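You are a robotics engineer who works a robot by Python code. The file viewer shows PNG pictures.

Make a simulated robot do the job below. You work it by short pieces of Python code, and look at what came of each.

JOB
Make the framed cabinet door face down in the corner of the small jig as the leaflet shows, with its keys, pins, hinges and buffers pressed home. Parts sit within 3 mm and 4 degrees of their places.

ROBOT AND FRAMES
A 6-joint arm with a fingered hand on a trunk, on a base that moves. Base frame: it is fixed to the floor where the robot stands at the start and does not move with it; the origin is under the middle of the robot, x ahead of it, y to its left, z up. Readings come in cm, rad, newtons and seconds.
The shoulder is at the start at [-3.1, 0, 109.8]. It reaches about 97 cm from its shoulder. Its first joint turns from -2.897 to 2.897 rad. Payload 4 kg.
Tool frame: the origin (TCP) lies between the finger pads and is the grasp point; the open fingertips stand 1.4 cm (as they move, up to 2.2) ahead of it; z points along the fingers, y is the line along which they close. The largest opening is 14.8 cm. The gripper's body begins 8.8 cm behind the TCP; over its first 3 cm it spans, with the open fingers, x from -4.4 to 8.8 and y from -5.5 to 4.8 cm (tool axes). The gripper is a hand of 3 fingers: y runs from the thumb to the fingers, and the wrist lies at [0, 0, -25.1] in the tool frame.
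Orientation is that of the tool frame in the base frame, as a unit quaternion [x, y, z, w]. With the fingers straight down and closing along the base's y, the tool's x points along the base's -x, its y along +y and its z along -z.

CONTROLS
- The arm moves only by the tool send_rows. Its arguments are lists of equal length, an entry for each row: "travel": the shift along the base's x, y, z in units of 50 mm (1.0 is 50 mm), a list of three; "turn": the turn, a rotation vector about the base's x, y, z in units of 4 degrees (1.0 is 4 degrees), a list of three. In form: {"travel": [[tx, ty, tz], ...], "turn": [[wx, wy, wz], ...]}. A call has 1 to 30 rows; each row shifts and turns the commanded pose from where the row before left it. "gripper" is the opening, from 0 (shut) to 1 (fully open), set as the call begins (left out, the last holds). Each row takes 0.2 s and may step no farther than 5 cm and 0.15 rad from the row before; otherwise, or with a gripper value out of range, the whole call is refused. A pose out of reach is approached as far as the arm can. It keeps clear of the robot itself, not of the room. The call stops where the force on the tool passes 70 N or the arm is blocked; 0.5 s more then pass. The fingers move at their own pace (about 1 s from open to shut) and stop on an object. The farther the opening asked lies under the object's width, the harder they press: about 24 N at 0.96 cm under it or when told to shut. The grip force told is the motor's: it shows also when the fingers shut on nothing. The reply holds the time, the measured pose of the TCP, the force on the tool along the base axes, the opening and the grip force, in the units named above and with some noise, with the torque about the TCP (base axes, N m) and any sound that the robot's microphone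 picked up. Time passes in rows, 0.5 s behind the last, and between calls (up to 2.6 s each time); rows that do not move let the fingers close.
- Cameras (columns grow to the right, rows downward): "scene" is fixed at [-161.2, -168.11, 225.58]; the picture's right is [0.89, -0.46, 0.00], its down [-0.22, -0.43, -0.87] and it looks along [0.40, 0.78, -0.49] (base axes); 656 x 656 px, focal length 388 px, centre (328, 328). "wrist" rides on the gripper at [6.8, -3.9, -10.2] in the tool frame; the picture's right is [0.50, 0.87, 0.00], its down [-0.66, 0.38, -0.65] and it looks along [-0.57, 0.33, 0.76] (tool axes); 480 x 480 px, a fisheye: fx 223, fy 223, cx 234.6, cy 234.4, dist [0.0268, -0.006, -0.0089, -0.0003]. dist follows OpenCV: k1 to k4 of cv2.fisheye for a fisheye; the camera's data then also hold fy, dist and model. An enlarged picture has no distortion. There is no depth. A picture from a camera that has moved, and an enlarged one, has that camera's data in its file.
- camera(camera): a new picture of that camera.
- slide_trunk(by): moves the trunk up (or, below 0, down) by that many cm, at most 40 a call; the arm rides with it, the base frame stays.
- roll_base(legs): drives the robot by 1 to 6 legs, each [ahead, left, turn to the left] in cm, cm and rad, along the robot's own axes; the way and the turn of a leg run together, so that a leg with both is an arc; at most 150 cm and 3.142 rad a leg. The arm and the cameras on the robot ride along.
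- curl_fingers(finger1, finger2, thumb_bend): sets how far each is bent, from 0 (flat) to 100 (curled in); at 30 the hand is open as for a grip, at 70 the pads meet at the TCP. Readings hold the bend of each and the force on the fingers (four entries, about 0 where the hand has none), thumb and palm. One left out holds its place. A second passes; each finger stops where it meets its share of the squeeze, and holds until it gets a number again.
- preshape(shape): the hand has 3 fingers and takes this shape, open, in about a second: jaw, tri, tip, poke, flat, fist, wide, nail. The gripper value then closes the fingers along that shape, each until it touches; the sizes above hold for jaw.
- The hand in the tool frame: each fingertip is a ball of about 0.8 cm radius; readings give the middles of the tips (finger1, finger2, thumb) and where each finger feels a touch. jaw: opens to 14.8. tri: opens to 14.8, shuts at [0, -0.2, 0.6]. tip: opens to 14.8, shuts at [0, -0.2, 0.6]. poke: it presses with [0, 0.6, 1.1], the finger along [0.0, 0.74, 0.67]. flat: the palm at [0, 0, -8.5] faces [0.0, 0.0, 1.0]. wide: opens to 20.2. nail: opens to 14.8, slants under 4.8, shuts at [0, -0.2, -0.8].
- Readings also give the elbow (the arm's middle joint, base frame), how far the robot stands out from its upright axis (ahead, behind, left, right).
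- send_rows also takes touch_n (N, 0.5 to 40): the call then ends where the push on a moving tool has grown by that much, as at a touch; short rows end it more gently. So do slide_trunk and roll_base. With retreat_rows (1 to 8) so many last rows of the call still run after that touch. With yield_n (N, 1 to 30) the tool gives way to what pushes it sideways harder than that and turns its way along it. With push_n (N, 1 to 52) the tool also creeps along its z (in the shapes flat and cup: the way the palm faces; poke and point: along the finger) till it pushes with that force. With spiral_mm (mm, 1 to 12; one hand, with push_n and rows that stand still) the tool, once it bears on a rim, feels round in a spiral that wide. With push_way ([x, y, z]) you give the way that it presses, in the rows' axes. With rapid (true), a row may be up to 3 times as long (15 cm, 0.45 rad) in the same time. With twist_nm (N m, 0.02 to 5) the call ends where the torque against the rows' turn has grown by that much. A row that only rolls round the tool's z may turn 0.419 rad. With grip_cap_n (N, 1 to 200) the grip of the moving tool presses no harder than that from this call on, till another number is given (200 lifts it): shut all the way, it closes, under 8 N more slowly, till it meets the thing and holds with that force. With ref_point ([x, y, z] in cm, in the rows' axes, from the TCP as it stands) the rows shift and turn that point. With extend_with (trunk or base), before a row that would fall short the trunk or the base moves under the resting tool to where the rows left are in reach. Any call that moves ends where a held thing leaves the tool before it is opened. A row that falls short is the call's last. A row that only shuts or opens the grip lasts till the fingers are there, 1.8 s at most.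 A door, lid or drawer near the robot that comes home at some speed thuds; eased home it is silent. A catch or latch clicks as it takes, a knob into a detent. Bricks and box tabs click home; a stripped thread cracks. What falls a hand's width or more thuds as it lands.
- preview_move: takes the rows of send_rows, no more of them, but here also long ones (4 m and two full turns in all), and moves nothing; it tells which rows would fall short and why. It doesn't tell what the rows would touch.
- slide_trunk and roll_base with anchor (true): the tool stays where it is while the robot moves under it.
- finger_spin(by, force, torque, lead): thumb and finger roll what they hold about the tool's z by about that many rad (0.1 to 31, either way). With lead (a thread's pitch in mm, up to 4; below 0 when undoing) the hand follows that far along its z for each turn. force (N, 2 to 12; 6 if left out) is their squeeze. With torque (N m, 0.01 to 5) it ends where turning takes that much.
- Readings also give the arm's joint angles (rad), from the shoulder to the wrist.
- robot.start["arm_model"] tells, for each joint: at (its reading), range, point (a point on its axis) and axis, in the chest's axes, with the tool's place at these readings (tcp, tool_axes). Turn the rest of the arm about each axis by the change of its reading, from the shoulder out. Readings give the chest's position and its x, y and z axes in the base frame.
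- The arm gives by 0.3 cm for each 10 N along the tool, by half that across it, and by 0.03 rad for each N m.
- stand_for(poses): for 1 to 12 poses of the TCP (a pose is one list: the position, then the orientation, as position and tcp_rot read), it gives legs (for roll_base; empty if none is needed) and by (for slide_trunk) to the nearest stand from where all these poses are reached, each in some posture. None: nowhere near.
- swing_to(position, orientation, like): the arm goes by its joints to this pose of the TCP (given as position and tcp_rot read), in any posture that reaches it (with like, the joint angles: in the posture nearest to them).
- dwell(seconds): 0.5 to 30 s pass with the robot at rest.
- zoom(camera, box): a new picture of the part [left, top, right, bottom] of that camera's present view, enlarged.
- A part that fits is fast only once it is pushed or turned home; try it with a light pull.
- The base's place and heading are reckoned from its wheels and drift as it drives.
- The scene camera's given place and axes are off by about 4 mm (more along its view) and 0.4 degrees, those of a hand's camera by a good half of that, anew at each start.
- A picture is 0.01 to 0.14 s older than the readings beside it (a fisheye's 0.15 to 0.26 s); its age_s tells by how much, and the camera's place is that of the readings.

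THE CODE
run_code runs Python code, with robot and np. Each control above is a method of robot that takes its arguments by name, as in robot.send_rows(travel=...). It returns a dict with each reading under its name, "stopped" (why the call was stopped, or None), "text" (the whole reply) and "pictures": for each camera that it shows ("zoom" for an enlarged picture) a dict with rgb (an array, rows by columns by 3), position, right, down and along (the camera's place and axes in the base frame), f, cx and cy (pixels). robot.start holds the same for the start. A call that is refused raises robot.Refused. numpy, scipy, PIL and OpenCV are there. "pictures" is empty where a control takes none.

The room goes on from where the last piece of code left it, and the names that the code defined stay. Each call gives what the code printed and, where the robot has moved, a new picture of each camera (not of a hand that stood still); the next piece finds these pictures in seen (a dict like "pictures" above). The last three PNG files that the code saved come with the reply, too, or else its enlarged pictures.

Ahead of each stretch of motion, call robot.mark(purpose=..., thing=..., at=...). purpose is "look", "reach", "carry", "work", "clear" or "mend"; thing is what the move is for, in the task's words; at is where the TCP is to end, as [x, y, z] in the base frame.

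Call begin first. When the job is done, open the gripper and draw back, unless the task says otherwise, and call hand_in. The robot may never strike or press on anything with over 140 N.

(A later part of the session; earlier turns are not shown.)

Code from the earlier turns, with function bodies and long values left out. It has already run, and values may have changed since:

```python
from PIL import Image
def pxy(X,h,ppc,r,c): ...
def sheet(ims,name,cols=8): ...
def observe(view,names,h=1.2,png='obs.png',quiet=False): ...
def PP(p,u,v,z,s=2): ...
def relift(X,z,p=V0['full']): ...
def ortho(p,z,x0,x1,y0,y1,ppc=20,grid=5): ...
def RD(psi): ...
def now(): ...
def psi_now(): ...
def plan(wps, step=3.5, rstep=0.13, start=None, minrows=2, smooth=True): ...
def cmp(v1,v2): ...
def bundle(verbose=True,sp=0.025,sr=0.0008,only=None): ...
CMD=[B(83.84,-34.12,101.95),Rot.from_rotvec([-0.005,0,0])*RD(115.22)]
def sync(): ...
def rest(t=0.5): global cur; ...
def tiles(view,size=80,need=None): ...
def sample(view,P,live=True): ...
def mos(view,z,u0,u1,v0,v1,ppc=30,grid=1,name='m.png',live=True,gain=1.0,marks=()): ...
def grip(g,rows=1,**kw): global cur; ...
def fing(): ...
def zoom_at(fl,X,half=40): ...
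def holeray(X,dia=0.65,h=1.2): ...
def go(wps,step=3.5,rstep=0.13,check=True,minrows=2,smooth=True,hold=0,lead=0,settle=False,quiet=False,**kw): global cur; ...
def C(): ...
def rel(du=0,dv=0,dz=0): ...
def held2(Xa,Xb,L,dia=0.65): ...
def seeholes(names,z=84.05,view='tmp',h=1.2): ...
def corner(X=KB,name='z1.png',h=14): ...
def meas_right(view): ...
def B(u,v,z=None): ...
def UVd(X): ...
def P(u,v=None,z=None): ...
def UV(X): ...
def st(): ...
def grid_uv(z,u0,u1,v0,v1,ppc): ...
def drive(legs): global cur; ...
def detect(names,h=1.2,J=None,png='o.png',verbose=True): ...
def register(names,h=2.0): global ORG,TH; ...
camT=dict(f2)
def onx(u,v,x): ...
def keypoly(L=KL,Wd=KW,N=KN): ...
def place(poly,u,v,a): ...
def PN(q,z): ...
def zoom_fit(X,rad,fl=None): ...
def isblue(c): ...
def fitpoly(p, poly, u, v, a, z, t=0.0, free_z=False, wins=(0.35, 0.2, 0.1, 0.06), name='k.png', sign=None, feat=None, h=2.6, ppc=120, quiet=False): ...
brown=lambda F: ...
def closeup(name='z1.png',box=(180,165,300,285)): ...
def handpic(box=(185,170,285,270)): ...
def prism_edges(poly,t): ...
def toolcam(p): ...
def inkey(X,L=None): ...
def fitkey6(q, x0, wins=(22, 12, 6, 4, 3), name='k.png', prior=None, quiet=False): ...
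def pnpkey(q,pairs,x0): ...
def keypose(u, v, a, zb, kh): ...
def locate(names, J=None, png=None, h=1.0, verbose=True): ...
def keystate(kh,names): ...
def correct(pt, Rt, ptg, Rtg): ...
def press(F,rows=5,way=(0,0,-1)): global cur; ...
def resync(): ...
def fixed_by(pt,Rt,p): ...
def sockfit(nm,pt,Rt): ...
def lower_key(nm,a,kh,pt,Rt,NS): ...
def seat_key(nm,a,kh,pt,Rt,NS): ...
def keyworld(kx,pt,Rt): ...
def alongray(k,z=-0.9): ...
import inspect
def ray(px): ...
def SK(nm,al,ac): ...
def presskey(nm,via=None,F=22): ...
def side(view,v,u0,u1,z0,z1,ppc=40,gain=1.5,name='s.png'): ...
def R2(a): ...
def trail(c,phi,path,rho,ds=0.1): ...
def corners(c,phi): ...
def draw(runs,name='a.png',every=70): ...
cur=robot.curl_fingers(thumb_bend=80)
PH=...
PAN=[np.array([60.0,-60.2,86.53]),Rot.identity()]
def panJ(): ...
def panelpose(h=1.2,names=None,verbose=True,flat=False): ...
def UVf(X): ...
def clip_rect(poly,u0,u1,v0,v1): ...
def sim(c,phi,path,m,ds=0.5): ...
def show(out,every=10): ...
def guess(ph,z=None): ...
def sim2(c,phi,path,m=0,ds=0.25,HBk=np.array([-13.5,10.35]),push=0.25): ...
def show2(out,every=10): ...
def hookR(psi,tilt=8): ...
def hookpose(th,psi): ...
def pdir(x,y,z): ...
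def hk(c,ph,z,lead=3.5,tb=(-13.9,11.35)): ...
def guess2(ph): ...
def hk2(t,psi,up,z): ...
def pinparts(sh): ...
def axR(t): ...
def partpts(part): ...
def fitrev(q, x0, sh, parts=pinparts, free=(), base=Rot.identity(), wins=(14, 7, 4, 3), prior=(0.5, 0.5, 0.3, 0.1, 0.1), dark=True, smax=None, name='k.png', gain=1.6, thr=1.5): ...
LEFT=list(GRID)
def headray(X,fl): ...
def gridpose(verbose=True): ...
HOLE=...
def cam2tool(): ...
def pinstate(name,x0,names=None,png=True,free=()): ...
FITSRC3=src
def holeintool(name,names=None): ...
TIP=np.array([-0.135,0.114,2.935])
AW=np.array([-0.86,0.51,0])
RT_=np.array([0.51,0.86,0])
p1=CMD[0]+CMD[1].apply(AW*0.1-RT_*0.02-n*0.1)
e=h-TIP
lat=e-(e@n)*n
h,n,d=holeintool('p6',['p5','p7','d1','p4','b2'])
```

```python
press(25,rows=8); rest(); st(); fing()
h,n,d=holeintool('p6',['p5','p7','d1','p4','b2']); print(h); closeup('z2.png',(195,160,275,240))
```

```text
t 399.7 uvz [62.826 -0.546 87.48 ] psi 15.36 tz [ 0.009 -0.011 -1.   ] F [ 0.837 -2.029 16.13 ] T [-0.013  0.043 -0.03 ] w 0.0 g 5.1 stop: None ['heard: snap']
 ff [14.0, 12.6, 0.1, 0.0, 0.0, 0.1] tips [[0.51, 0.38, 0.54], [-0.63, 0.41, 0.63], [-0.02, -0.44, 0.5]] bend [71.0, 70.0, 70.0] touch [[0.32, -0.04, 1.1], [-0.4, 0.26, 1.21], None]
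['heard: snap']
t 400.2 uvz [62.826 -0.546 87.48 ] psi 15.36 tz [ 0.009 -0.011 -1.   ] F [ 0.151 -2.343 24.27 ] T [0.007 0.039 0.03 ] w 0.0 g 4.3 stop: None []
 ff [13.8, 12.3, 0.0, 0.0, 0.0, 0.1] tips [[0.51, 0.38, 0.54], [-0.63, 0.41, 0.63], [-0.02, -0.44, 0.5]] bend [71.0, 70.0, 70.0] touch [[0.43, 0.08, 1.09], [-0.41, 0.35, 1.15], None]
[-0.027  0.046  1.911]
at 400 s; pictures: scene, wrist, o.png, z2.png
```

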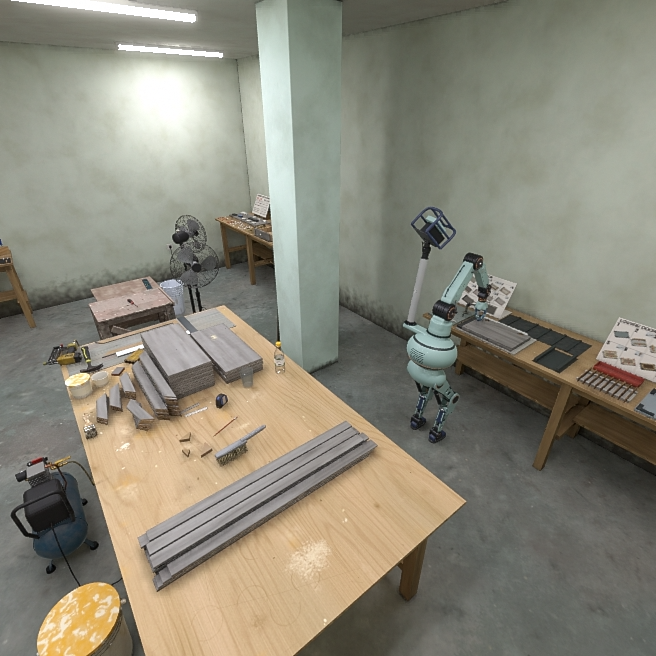

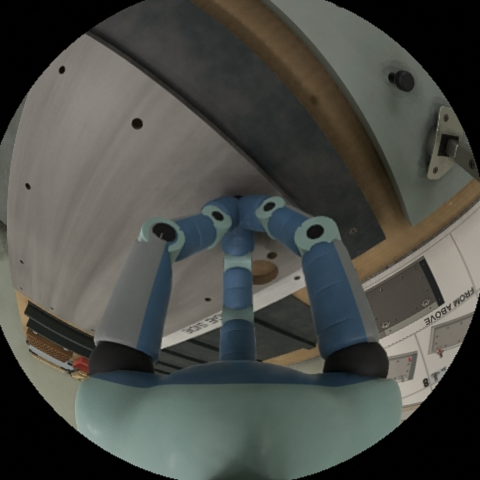

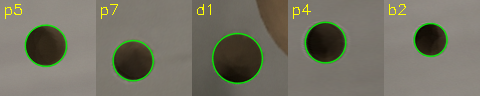

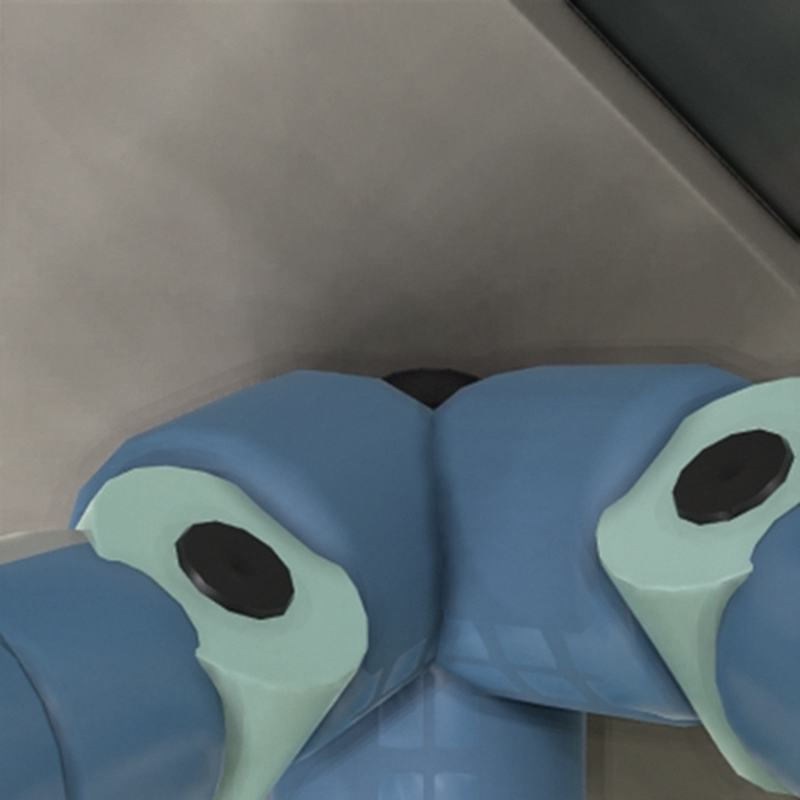

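```python
PSH=np.array([0.695,0.59,0.155,0.27,2.767,-0.03,0.2])
PTOP=np.array([-0.2,0.07,0.17])   # where a head sits in the closed tips
SOUNDS=[]
def reach_pin(g,psi=15,via=None):
    robot.mark(purpose='reach',thing='pin',at=list(map(float,P(g[0],g[1],85.6))))
    p=now()[0]; a=UVf(p); R=RD(psi)
    W=[(CMD[0]+[0,0,max(0,89.3-UVf(CMD[0])[2])*0.75],CMD[1])]
    for w in (via or []): W.append((P(*w[:3]),RD(w[3]) if len(w)>3 else R))
    W+=[(P(g[0],g[1],88.6)+GOFF,R),(P(g[0],g[1],87.0)+GOFF,R)]
    go(W,step=3.0,gripper=0.17,quiet=True)
    go([(CMD[0]+[0,0,-1.4],R)],step=0.7,settle=True)
    return seehead()
def seehead():
    q,z=handpic((195,175,275,255)); x,s,inf=fitrev(q,[-0.15,0.05,0.17,0,0],PSH,smax=1.35,prior=(0.5,0.5,0.15,0.02,0.02),wins=(40,26,12,6,4,3)); print('head',x.round(3),inf['n'],inf['inl']); return x
GOFF=np.zeros(3)
go([(CMD[0]+[0,0,0.0],CMD[1])],check=False,quiet=True) if False else None
print(UVd(CMD[0]-now()[0]))
x=reach_pin((57.35,19.3),via=[(61,5,90)]); print(UVd(CMD[0]-now()[0]))
```

```text
[-0.145  0.108 -0.747]
t 404.3 uvz [57.44 19.3  85.36] psi 15.30 tz [ 0.002 -0.01  -1.   ] F [-0.26   0.138  0.07 ] T [-0.014  0.033  0.01 ] w 2.47 g 0.1 stop: None []
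head [-0.241  0.018  0.113  0.001  0.001] 51 44
[-0.09  0.    0.24]
at 404 s; pictures: scene, wrist, k.png
```

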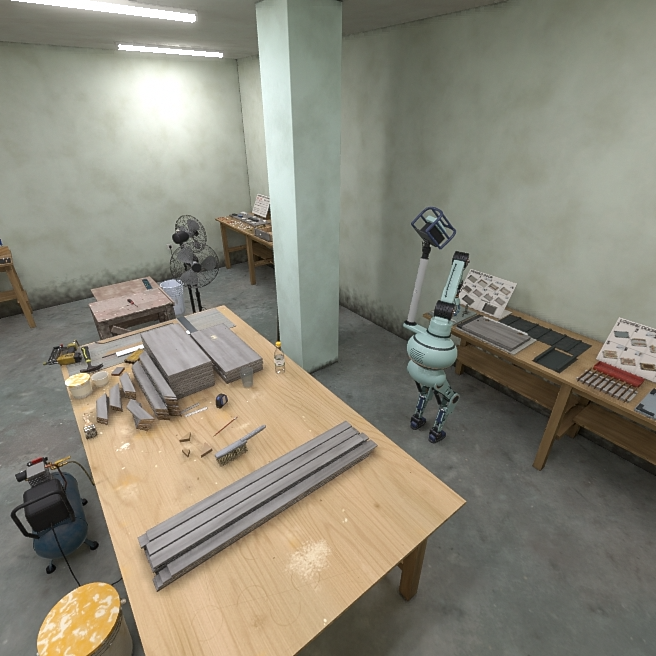

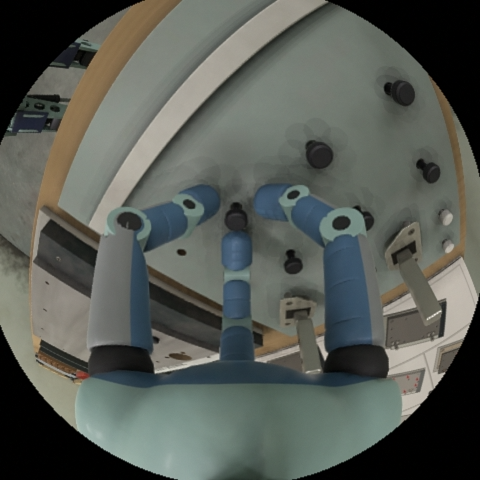

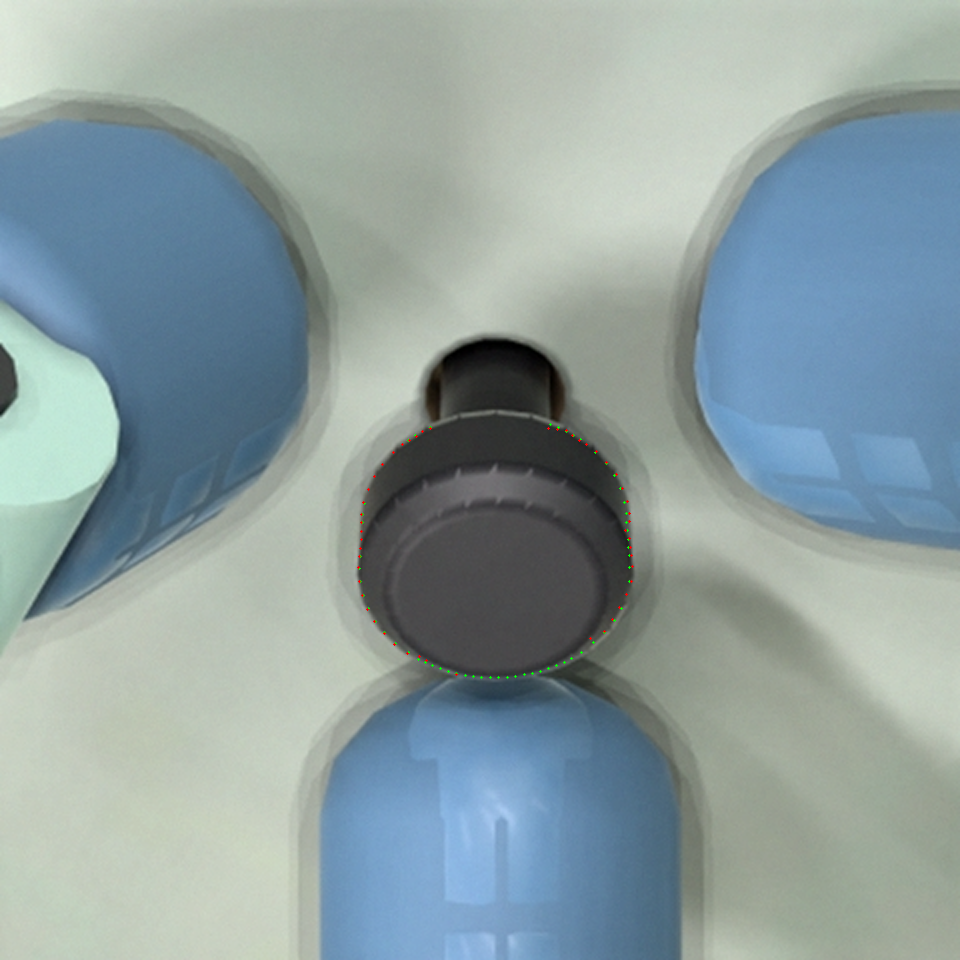

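```python
def onray(x,z): c=camT['position']; return c+(x[:3]-c)*(z-c[2])/(x[2]-c[2])
def grasp_pin(x,g,zref=None):
    # depth from the hand's height reading and the outline's size together
    zt=0.5*((UVf(now()[0])[2]-85.46)+(x[2]-0.17)) if zref is None else zref
    d=onray(x,zt)-np.array([-0.03,-0.01,0.12]); print('grasp shift',d.round(2))
    w=CMD[1].apply(d)
    if np.linalg.norm(d[:2])>0.1 or abs(d[2])>0.12: go([(CMD[0]+w,CMD[1])],step=0.4,gripper=0.0,grip_cap_n=7,hold=5,quiet=True); st(); fing()
    else: grip(0.0,rows=6,grip_cap_n=7)
    LEFT.remove(g); return w
def carry_pin(name,via=None):
    u,v=HOLE[name]; robot.mark(purpose='carry',thing='pin',at=list(map(float,P(u,v,87.6))))
    go([rel(0,0,1.5)],step=0.75,quiet=True)
    a=UVf(CMD[0]); R=RD(15); W=[(CMD[0]+[0,0,2.6],CMD[1])]
    for w in (via or []): W.append((P(*w[:3]),RD(w[3]) if len(w)>3 else R))
    W+=[(P(u,v,91.0)+HOFF,R),(P(u,v,89.75)+HOFF,R)]
    go(W,step=3.0,settle=True); fing()
    return seetip(name)
def seetip(name,x0=None):
    global TIP,XP
    q,z=handpic((195,160,275,240)); x0=np.r_[PTOP,0,0] if x0 is None else x0
    x,s,inf=fitrev(q,np.r_[PTOP,x0[3:]],PSH,prior=(0.04,0.04,0.15,0.15,0.15),con=0.2,wins=(30,20,12,6,4,3)); XP=x
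    TIP=x[:3]+axR(x[3:]).apply([0,0,PSH[4]]); print('pin',x.round(3),inf['n'],inf['inl'],'tip',TIP.round(3))
    return aim(name)
def aim(name):
    h,n,d=holeintool(name,[k for k in PH if k not in DONE]); e=h-TIP; hg=e@n; lat=e-hg*n+0.05*AW
    print('holes',list(d or []),'lat',lat.round(3),'(away %.3f right %.3f)'%(lat@AW,lat@RT_),'height %.2f'%hg,'lean',np.degrees(axR(XP[3:]).apply([0,0,1])-n)[:2].round(1)); return lat,hg,n
DONE=['p6']; HOFF=B(-0.2,0.0,0)
w=grasp_pin(x,(57.35,19.3)); GOFF=w.copy(); print(UVd(w))
lat,hg,n=carry_pin('p1',via=[(60,-8,92)])
```

```text
grasp shift [-0.08 -0.05 -0.2 ]
t 405.8 uvz [57.386 19.167 85.67 ] psi 15.30 tz [ 0.002 -0.01  -1.   ] F [-0.21   0.017 -0.02 ] T [-0.013 -0.018 -0.01 ] w 1.14 g 7.3 stop: None []
 ff [6.7, 5.9, 0.0, 0.0, 5.5, 0.0] tips [[1.09, 0.68, 0.61], [-1.26, 0.68, 0.6], [-0.02, -1.2, 0.44]] bend [68.0, 67.0, 67.0] touch [[0.67, 0.44, 0.56], [-0.53, 0.44, 0.49], [-0.03, -0.58, 0.49]]
[-0.026 -0.09   0.199]
t 411.9 uvz [ 62.869 -34.898  89.45 ] psi 15.30 tz [ 0.002 -0.01  -1.   ] F [-0.268  0.038 -0.15 ] T [0.004 0.02  0.01 ] w 1.19 g 7.4 stop: None []
 ff [6.4, 6.7, 0.0, 0.0, 5.9, 0.0] tips [[1.09, 0.68, 0.46], [-1.16, 0.57, 0.45], [-0.02, -1.2, 0.44]] bend [68.0, 68.0, 67.0] touch [[0.54, 0.23, 0.53], [-0.58, 0.36, 0.48], [-0.03, -0.61, 0.52]]
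pin [-0.201  0.075  0.166 -0.012 -0.012] 81 44 tip [-0.234  0.109  2.932]
holes ['p1', 'p2', 'p8', 'b1', 'd3'] lat [ 0.091 -0.039 -0.001] (away -0.098 right 0.013) height 0.93 lean [-1.   0.5]
at 412 s; pictures: scene, wrist, k.png, o.png
```

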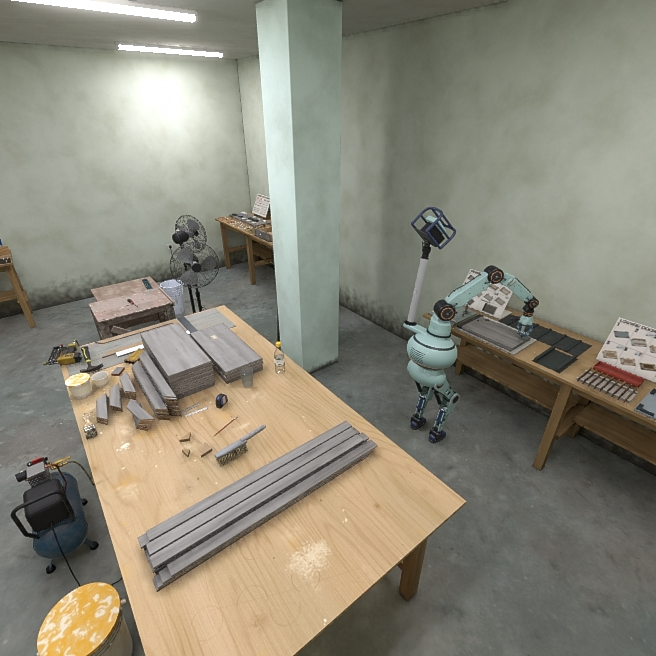

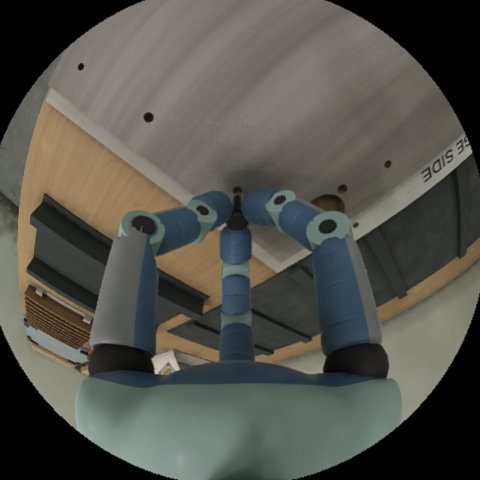

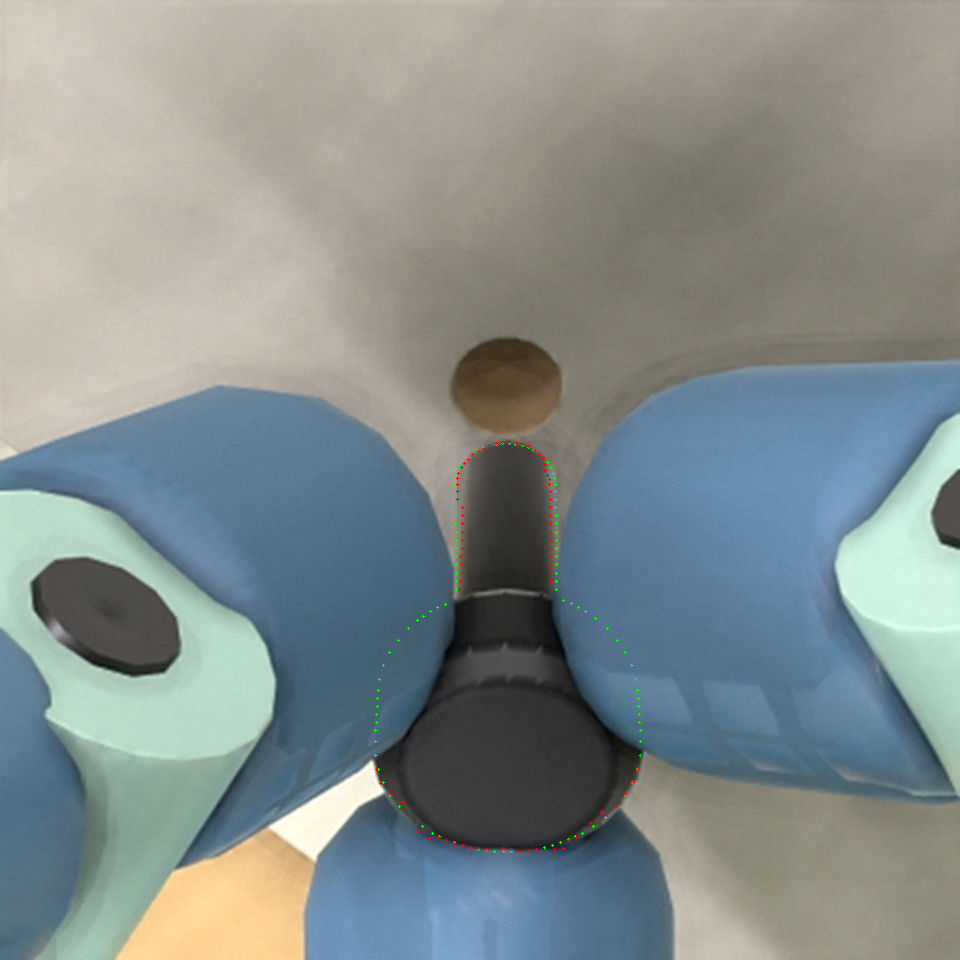

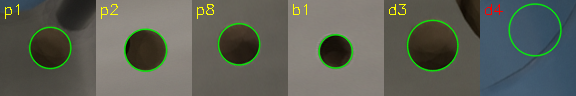

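```python
HCOR=np.zeros(3)
def aim(name,first=False):
    global HCOR
    oth=[k for k in PH if k not in DONE and k!=name]
    h,n,d=holeintool(name,oth)
    if first:
        HCOR=np.zeros(3); d2=detect([name],0.8,panJ(),None,False)
        if name in d2:
            tt,td=cam2tool(); c=camT['position']; r=tt(d2[name]['X'])-c; HCOR=c+r*((h-c)@n)/(r@n)-h
        print('direct minus fit',HCOR.round(3))
    e=h+HCOR-TIP; hg=e@n; lat=e-hg*n+BIAS*AW
    print('holes',list(d or []),'(away %.3f right %.3f)'%(lat@AW,lat@RT_),'height %.2f'%hg); return lat,hg,n
BIAS=0.05
def servo_in(name,lat,hg,n,depth=1.15):
    go([(CMD[0]+CMD[1].apply(lat+n*(hg-0.3)),CMD[1])],step=0.35,settle=True,quiet=True)
    lat,hg,n=aim(name)
    if np.linalg.norm(lat)>0.09:
        go([(CMD[0]+CMD[1].apply(lat*0.85+n*max(0,hg-0.2)),CMD[1])],step=0.35,settle=True,quiet=True); lat,hg,n=aim(name)
    p1=CMD[0]+CMD[1].apply(lat*0.8+n*0.03)
    go([(p1,CMD[1]),(p1+CMD[1].apply(n*(hg+depth)),CMD[1])],step=0.2,touch_n=2.5,settle=True,smooth=False); fing()
    lat,hg,n=aim(name); closeup('z1.png',(195,160,275,240)); return lat,hg,n
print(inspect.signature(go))
lat,hg,n=aim('p1',True); lat,hg,n=servo_in('p1',lat,hg,n)
```

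```text
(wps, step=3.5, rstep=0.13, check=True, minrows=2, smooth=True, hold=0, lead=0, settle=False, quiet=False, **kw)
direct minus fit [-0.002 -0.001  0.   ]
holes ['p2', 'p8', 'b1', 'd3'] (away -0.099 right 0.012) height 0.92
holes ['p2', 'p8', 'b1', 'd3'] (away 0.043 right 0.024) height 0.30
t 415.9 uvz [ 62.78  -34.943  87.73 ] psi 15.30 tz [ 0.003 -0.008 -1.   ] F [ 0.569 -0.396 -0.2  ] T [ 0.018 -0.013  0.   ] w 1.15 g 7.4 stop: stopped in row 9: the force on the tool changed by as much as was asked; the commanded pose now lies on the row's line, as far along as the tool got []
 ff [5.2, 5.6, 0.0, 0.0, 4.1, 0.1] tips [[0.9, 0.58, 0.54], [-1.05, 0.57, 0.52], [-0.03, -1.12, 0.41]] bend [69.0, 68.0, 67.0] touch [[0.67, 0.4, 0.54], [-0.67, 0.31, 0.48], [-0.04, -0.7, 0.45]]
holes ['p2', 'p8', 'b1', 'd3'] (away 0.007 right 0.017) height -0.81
at 416 s; pictures: scene, wrist, o.png, z1.png
```

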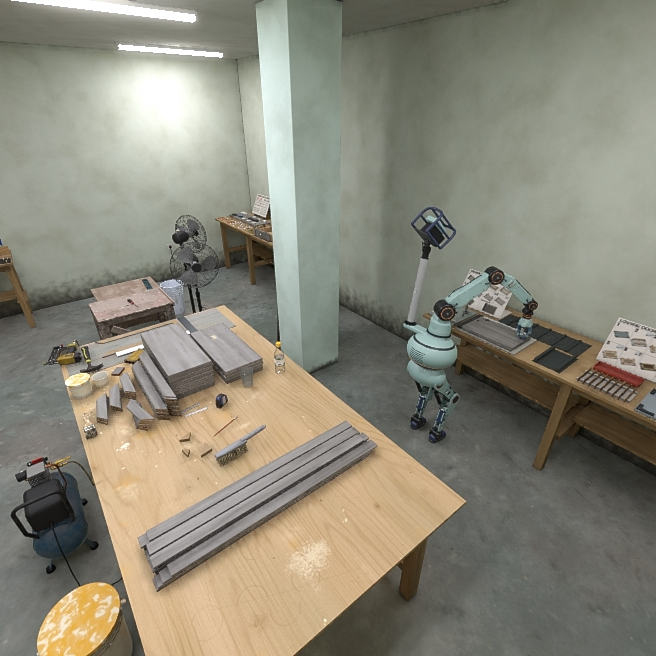

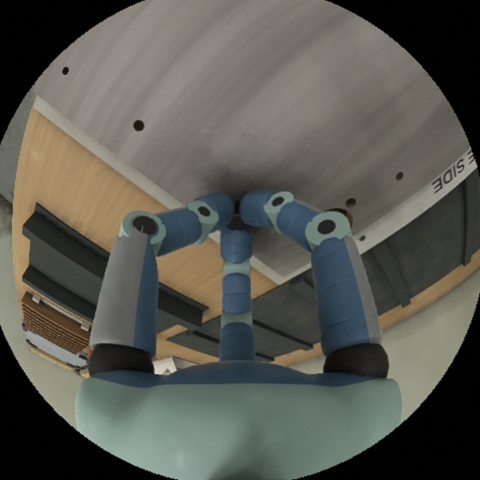

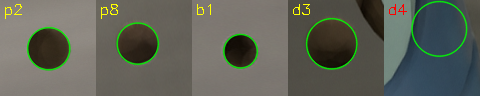

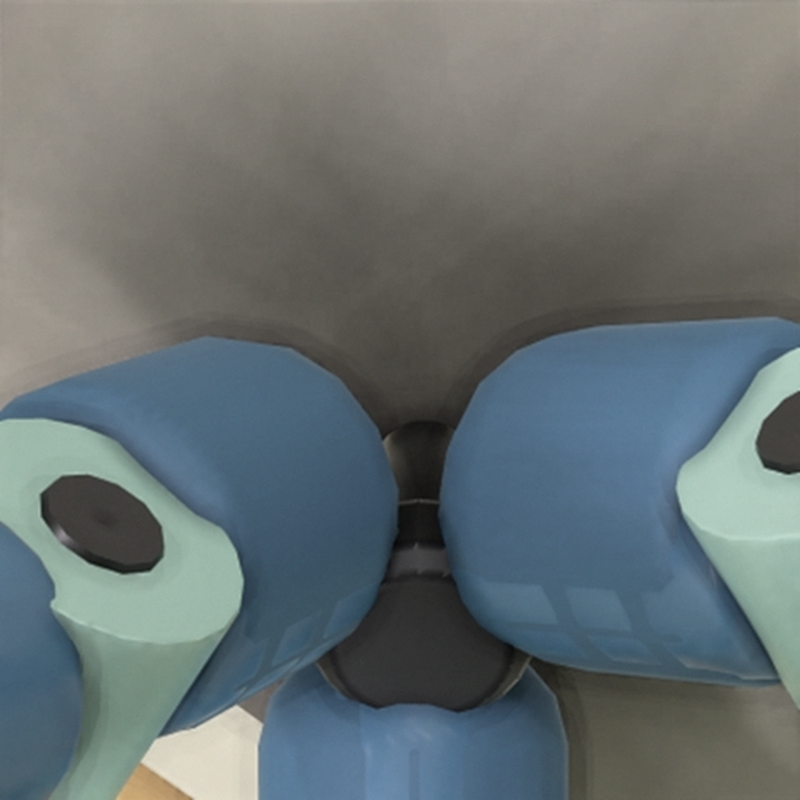

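```python
def heard(): 
    s=[l for l in (cur['text']+'\n'+cur.get('text0','')).split('\n') if l.startswith('heard')]; return s
def press_pin(name,F=25):
    u,v=HOLE[name]; robot.mark(purpose='work',thing='pin',at=list(map(float,P(u,v,87.5))))
    go([rel(0,0,0.1),rel(0,0,1.7)],step=0.6,gripper=0.15,lead=1,quiet=True); hs=heard()
    go([rel(0,0,-0.05)],step=0.05,minrows=2,gripper=0.0,hold=1,quiet=True); hs+=heard(); closeup('z1.png',(195,160,275,240))
    go([rel(0,0,-2.0)],step=0.4,touch_n=8,quiet=True); hs+=heard(); print('first stop z',now()[0][2],cur['stopped'] is not None)
    press(F,rows=7); hs+=heard(); rest(); hs+=heard(); st()
    h,n,d=holeintool(name,[k for k in PH if k not in DONE and k!=name]); print('panel under tool',h.round(2),'sounds',hs); closeup('z2.png',(195,160,275,240)); SOUNDS.append((name,hs))
    return hs,h
hs,h=press_pin('p1')
```

```text
first stop z 88.48 True
t 423.1 uvz [ 62.997 -34.921  87.64 ] psi 15.36 tz [ 0.008 -0.01  -1.   ] F [ 0.776 -0.545 14.6  ] T [ 0.002 -0.102  0.04 ] w 0.0 g 4.9 stop: None ['heard: snap']
 ff [13.6, 25.8, 0.1, 0.0, 0.1, 0.0] tips [[0.7, 0.29, 0.58], [-0.59, 0.32, 0.6], [0.0, -0.77, 0.66]] bend [70.0, 71.0, 70.0] touch [[0.47, 0.12, 1.04], [-0.35, 0.1, 1.13], None]
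['heard: snap']
t 423.6 uvz [ 63.01  -34.903  87.63 ] psi 15.30 tz [ 0.008 -0.01  -1.   ] F [ 1.715  0.618 23.77 ] T [ 0.001 -0.051  0.02 ] w 0.0 g 5.3 stop: None []
panel under tool [-0.08 -0.05  1.91] sounds ['heard: snap']
at 424 s; pictures: scene, wrist, z1.png, o.png, z2.png
```

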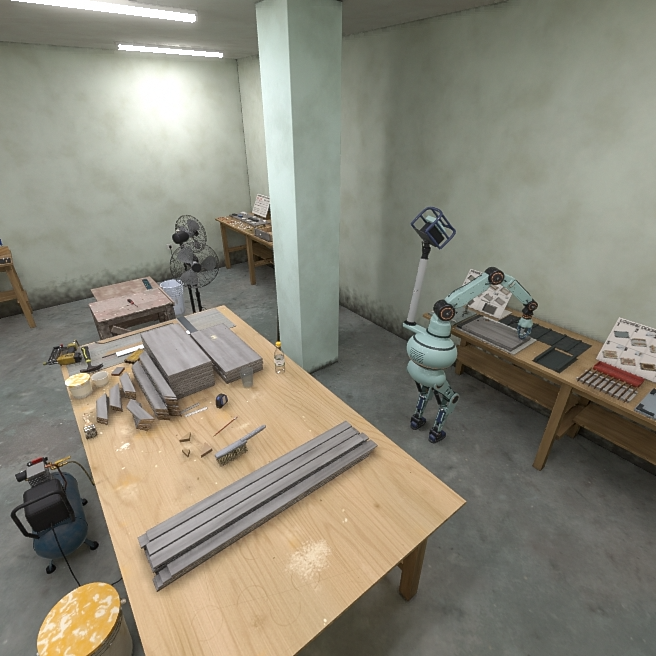

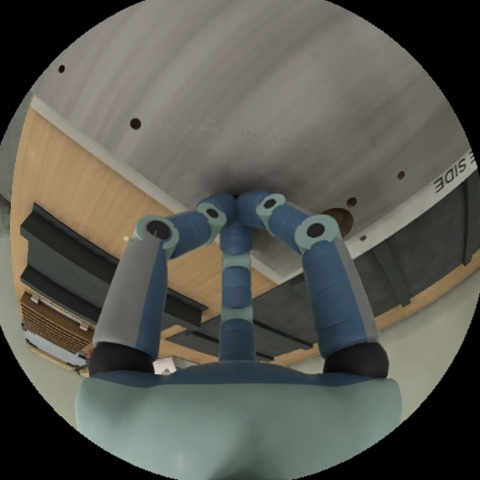

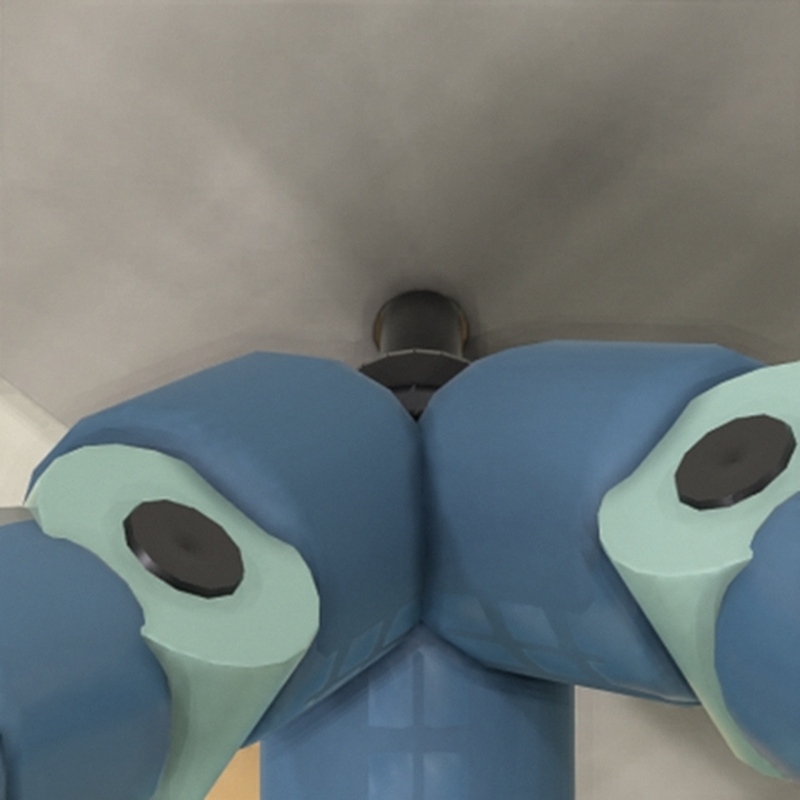

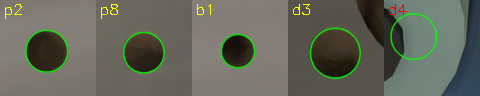

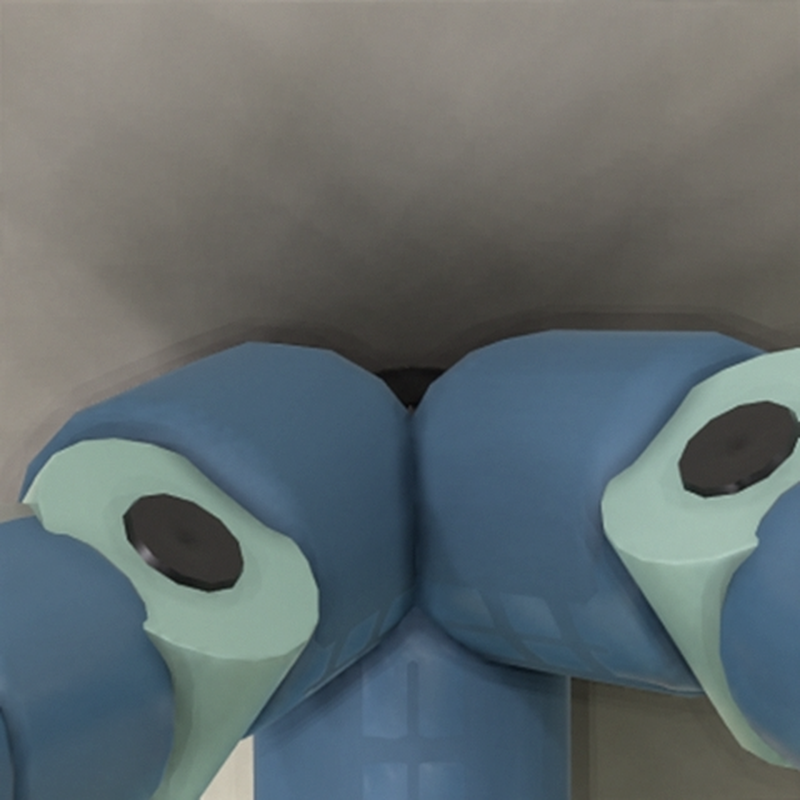

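```python
DONE.append('p1')
def reach_pin(g,psi=15,via=None):
    robot.mark(purpose='reach',thing='pin',at=list(map(float,P(g[0],g[1],85.6))))
    R=RD(psi); W=[(CMD[0]+[0,0,2.2],CMD[1])]
    for w in (via or []): W.append((P(*w[:3]),RD(w[3]) if len(w)>3 else R))
    W+=[(P(g[0],g[1],89.0)+GOFF,R),(P(g[0],g[1],87.3)+GOFF,R)]
    go(W,step=3.0,gripper=0.17,quiet=True)
    go([(CMD[0]+[0,0,85.6-now()[0][2]],R)],step=0.8,settle=True)
    return seehead()
GOFF[2]=0
x=reach_pin((57.35,25.3),via=[(61,-25,90.5),(58,12,90.5)])
```

```text
t 429.9 uvz [57.288 25.219 85.56 ] psi 15.30 tz [-0.001 -0.007 -1.   ] F [ 0.311  0.036 -0.23 ] T [-0.064 -0.019  0.01 ] w 2.42 g 0.1 stop: None []
head [-0.077  0.055  0.272  0.001  0.004] 60 52
at 430 s; pictures: scene, wrist, k.png
```

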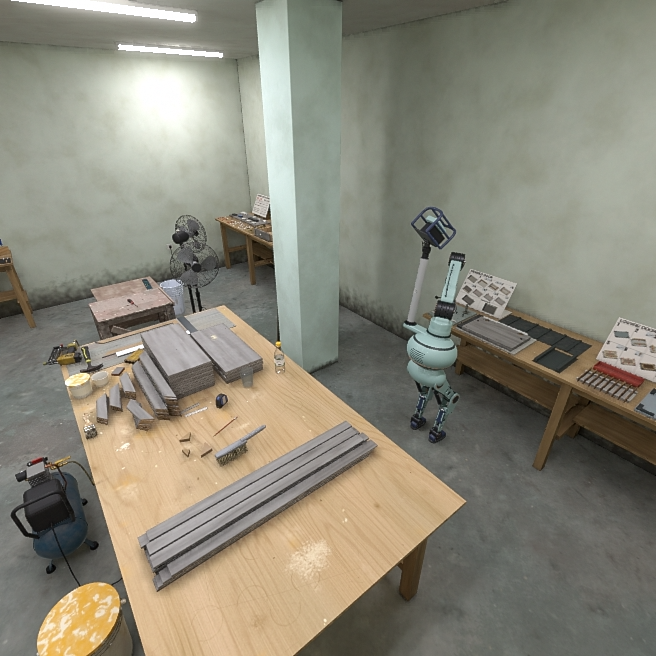

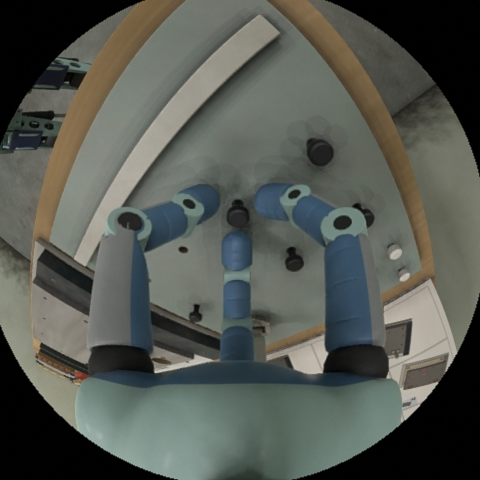

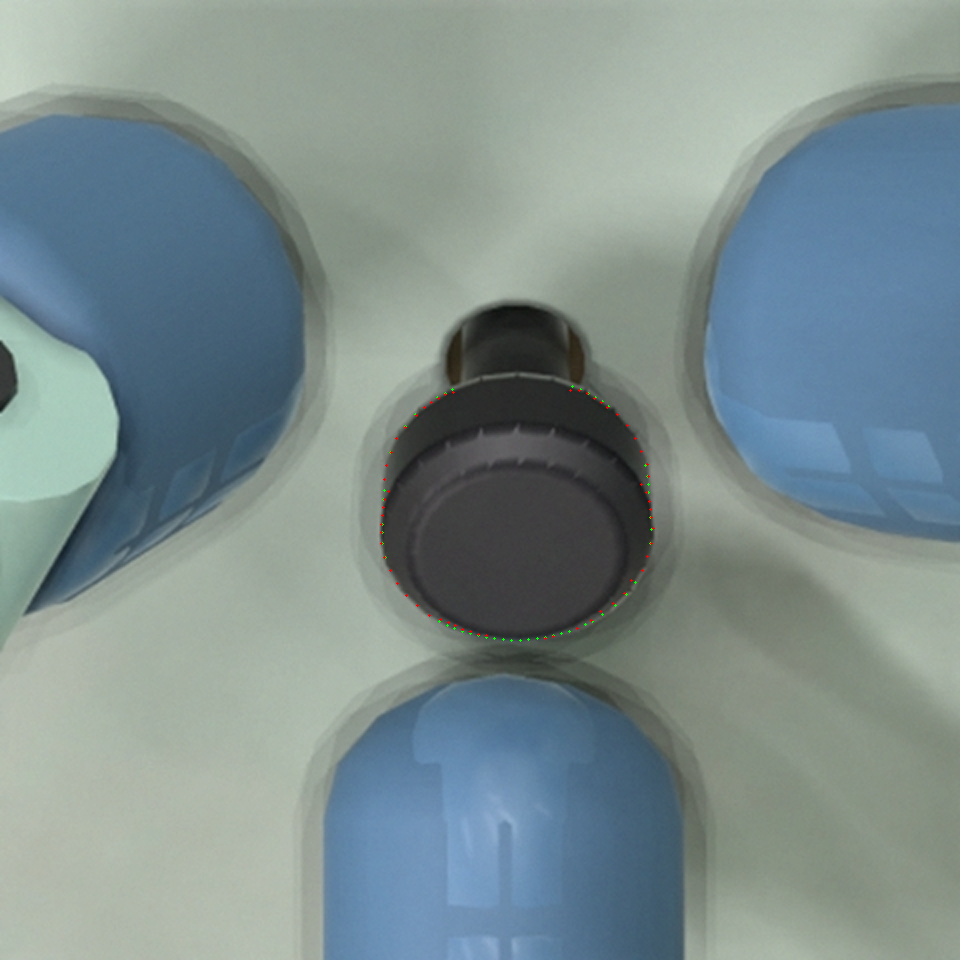

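```python
PZ={'fL':-0.89,'fR':-0.9}; PH['fL']=(-15.0,14.58); PH['fR']=(12.02,14.6)
def panJ(): return {n:tuple(PAN[0]+PAN[1].apply([x,y,PZ.get(n,0)])) for n,(x,y) in PH.items()}
src=inspect.getsource(panelpose).replace("list(PH[n])+[0]","list(PH[n])+[PZ.get(n,0)]"); exec(src)
w=grasp_pin(x,(57.35,25.3))
lat,hg,n=carry_pin('p2',via=[(57,12,91.5),(55.5,-25,91.5)])
```

```text
grasp shift [ 0.07 -0.   -0.02]
t 431.7 uvz [57.268 25.222 85.56 ] psi 15.30 tz [-0.001 -0.007 -1.   ] F [-0.262 -0.156  0.16 ] T [ 0.046  0.032 -0.02 ] w 0.85 g 7.0 stop: None []
 ff [6.7, 6.5, 0.1, 0.1, 6.8, 0.0] tips [[1.23, 0.74, 0.54], [-1.11, 0.65, 0.6], [-0.02, -1.04, 0.61]] bend [67.0, 67.0, 69.0]
t 438.0 uvz [ 54.781 -34.856  89.27 ] psi 15.30 tz [-0.001 -0.007 -1.   ] F [ 0.141 -0.289 -0.19 ] T [0. 0. 0.] w 0.89 g 6.4 stop: None []
 ff [7.0, 6.1, 0.0, 0.0, 5.9, 0.0] tips [[1.12, 0.64, 0.49], [-1.28, 0.76, 0.55], [-0.02, -1.04, 0.61]] bend [67.0, 67.0, 68.0] touch [[0.7, 0.38, 0.52], [-0.52, 0.46, 0.5], [0.0, -0.37, 0.56]]
pin [-0.192  0.089  0.104  0.028  0.137] 62 33 tip [0.186 0.011 2.844]
holes ['p3', 'p8', 'b1', 'd3', 'fR'] (away 0.541 right 0.003) height 0.75
at 438 s; pictures: scene, wrist, k.png, o.png
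```

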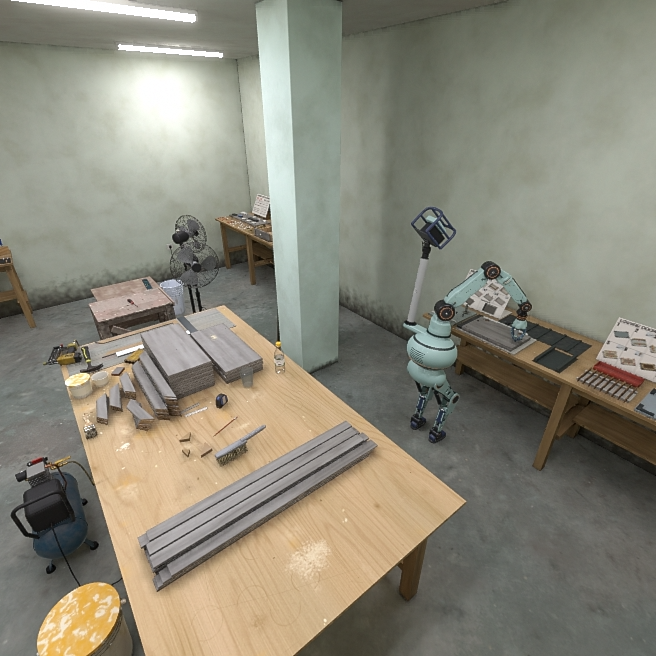

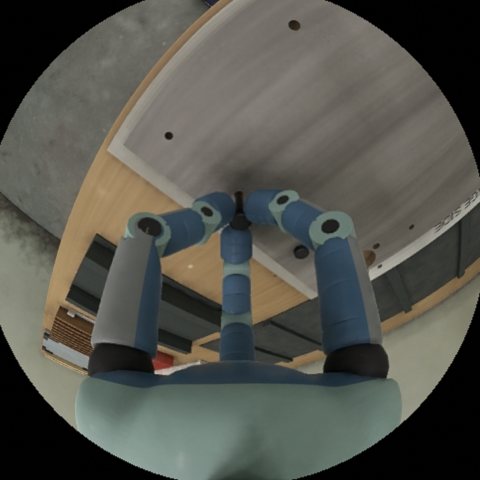

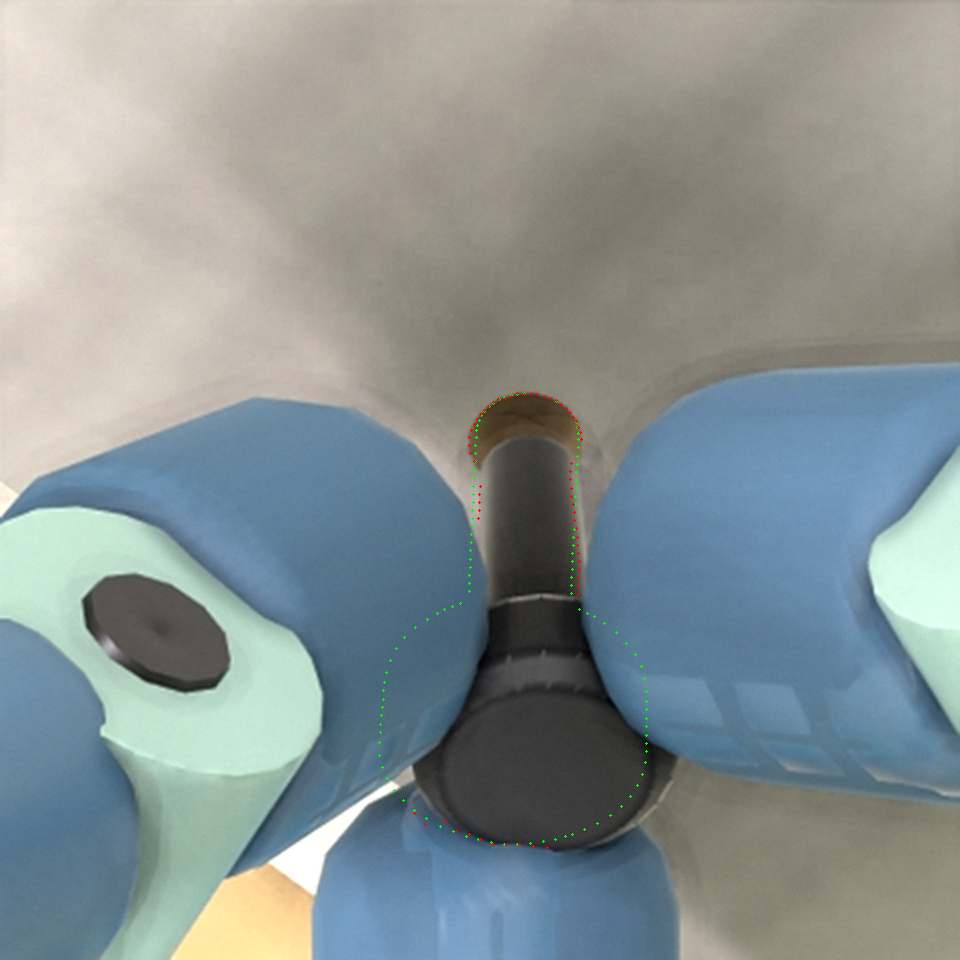

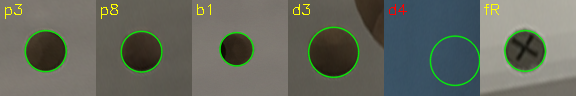

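```python
src=FITSRC3.replace("G=np.log(img.mean(2)+15)*80;","G=np.log(img.mean(2)+2.0*np.clip(img[...,0]-img[...,2]-6,0,40)*(img.mean(2)<85)+15)*80;"); assert src!=FITSRC3; exec(src); FITSRC4=src
def seetip(name,first=True):
    global TIP,XP
    q,z=handpic((195,160,275,240)); best=None
    for s0 in (-0.2,-0.1,0,0.1,0.2):
      for t0 in (-0.05,0,0.05):
        x0=np.r_[PTOP+RT_*s0,-t0*RT_[1],t0*RT_[0]]
        try: x,s,inf=fitrev(q,x0,PSH,prior=(0.07,0.07,0.06,0.15,0.15),con=0.2,wins=(14,8,4,3),name=None)
        except Exception: continue
        sc=inf['inl']+0.5*inf['n']
        if best is None or sc>best[0]: best=(sc,x)
    x0=best[1].copy(); x0[:3]=PTOP+RT_*((x0[:3]-PTOP)@RT_)
    x,s,inf=fitrev(q,x0,PSH,prior=(0.06,0.06,0.05,0.15,0.15),con=0.2,wins=(10,6,4,3)); XP=x
    TIP=x[:3]+axR(x[3:]).apply([0,0,PSH[4]]); print('pin',x.round(3),inf['n'],inf['inl'],'tip',TIP.round(3))
    return aim(name,first)
lat,hg,n=seetip('p2')
```

```text
pin [-0.109  0.238  0.168 -0.005  0.006] 63 33 tip [-0.091  0.252  2.935]
direct minus fit [-0.02   0.001  0.   ]
holes ['p3', 'p8', 'b1', 'd3', 'fR'] (away 0.196 right -0.071) height 0.66
at 438 s; pictures: k.png, o.png
```

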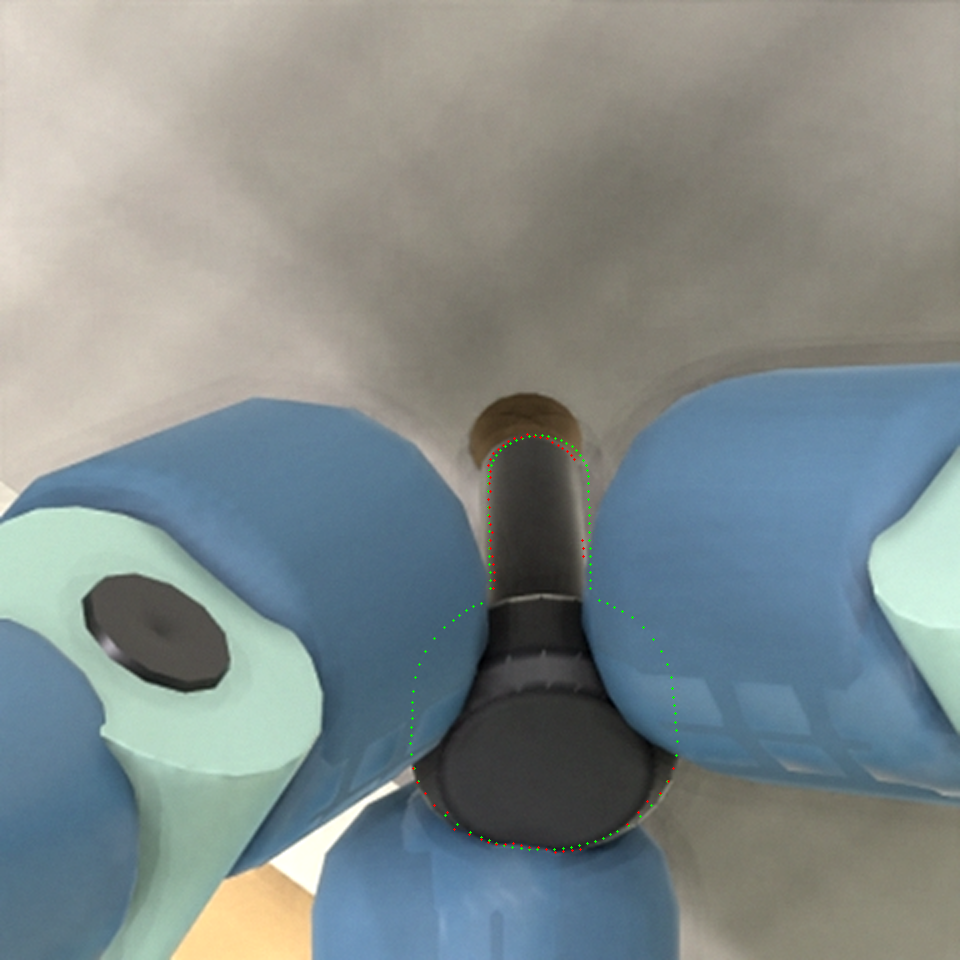

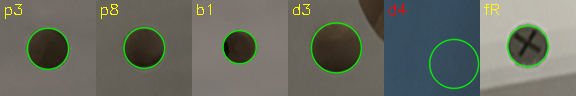

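```python
PSH=np.array([0.695,0.59,0.155,0.24,2.79,-0.04,0.1])
lat,hg,n=seetip('p2'); Image.open('k.png').save('k0.png')
lat,hg,n=servo_in('p2',lat,hg,n,depth=0.85)
```

```text
pin [-0.107  0.24   0.17   0.009 -0.004] 78 42 tip [-0.118  0.214  2.96 ]
direct minus fit [-0.02 -0.    0.  ]
holes ['p3', 'p8', 'b1', 'd3', 'fR'] (away 0.192 right -0.025) height 0.63
holes ['p3', 'p8', 'b1', 'd3', 'fR'] (away -0.203 right 0.030) height 0.32
holes ['p3', 'p8', 'b1', 'd3', 'fR'] (away -0.021 right -0.088) height 0.26
t 443.3 uvz [ 54.967 -35.062  87.75 ] psi 15.30 tz [-0.001 -0.007 -1.   ] F [-0.078  0.359  0.06 ] T [ 0.004  0.02  -0.01 ] w 0.9 g 7.1 stop: stopped in row 8: the force on the tool changed by as much as was asked; the commanded pose now lies on the row's line, as far along as the tool got []
 ff [7.3, 6.6, 0.2, 0.1, 5.8, 0.1] tips [[1.12, 0.64, 0.49], [-1.28, 0.76, 0.55], [-0.02, -1.04, 0.61]] bend [67.0, 67.0, 68.0] touch [[0.71, 0.41, 0.48], [-0.63, 0.51, 0.59], [0.01, -0.36, 0.66]]
holes ['p3', 'p8', 'b1', 'd3', 'fR'] (away -0.046 right -0.010) height -0.69
at 443 s; pictures: scene, wrist, k0.png, o.png, z1.png
```

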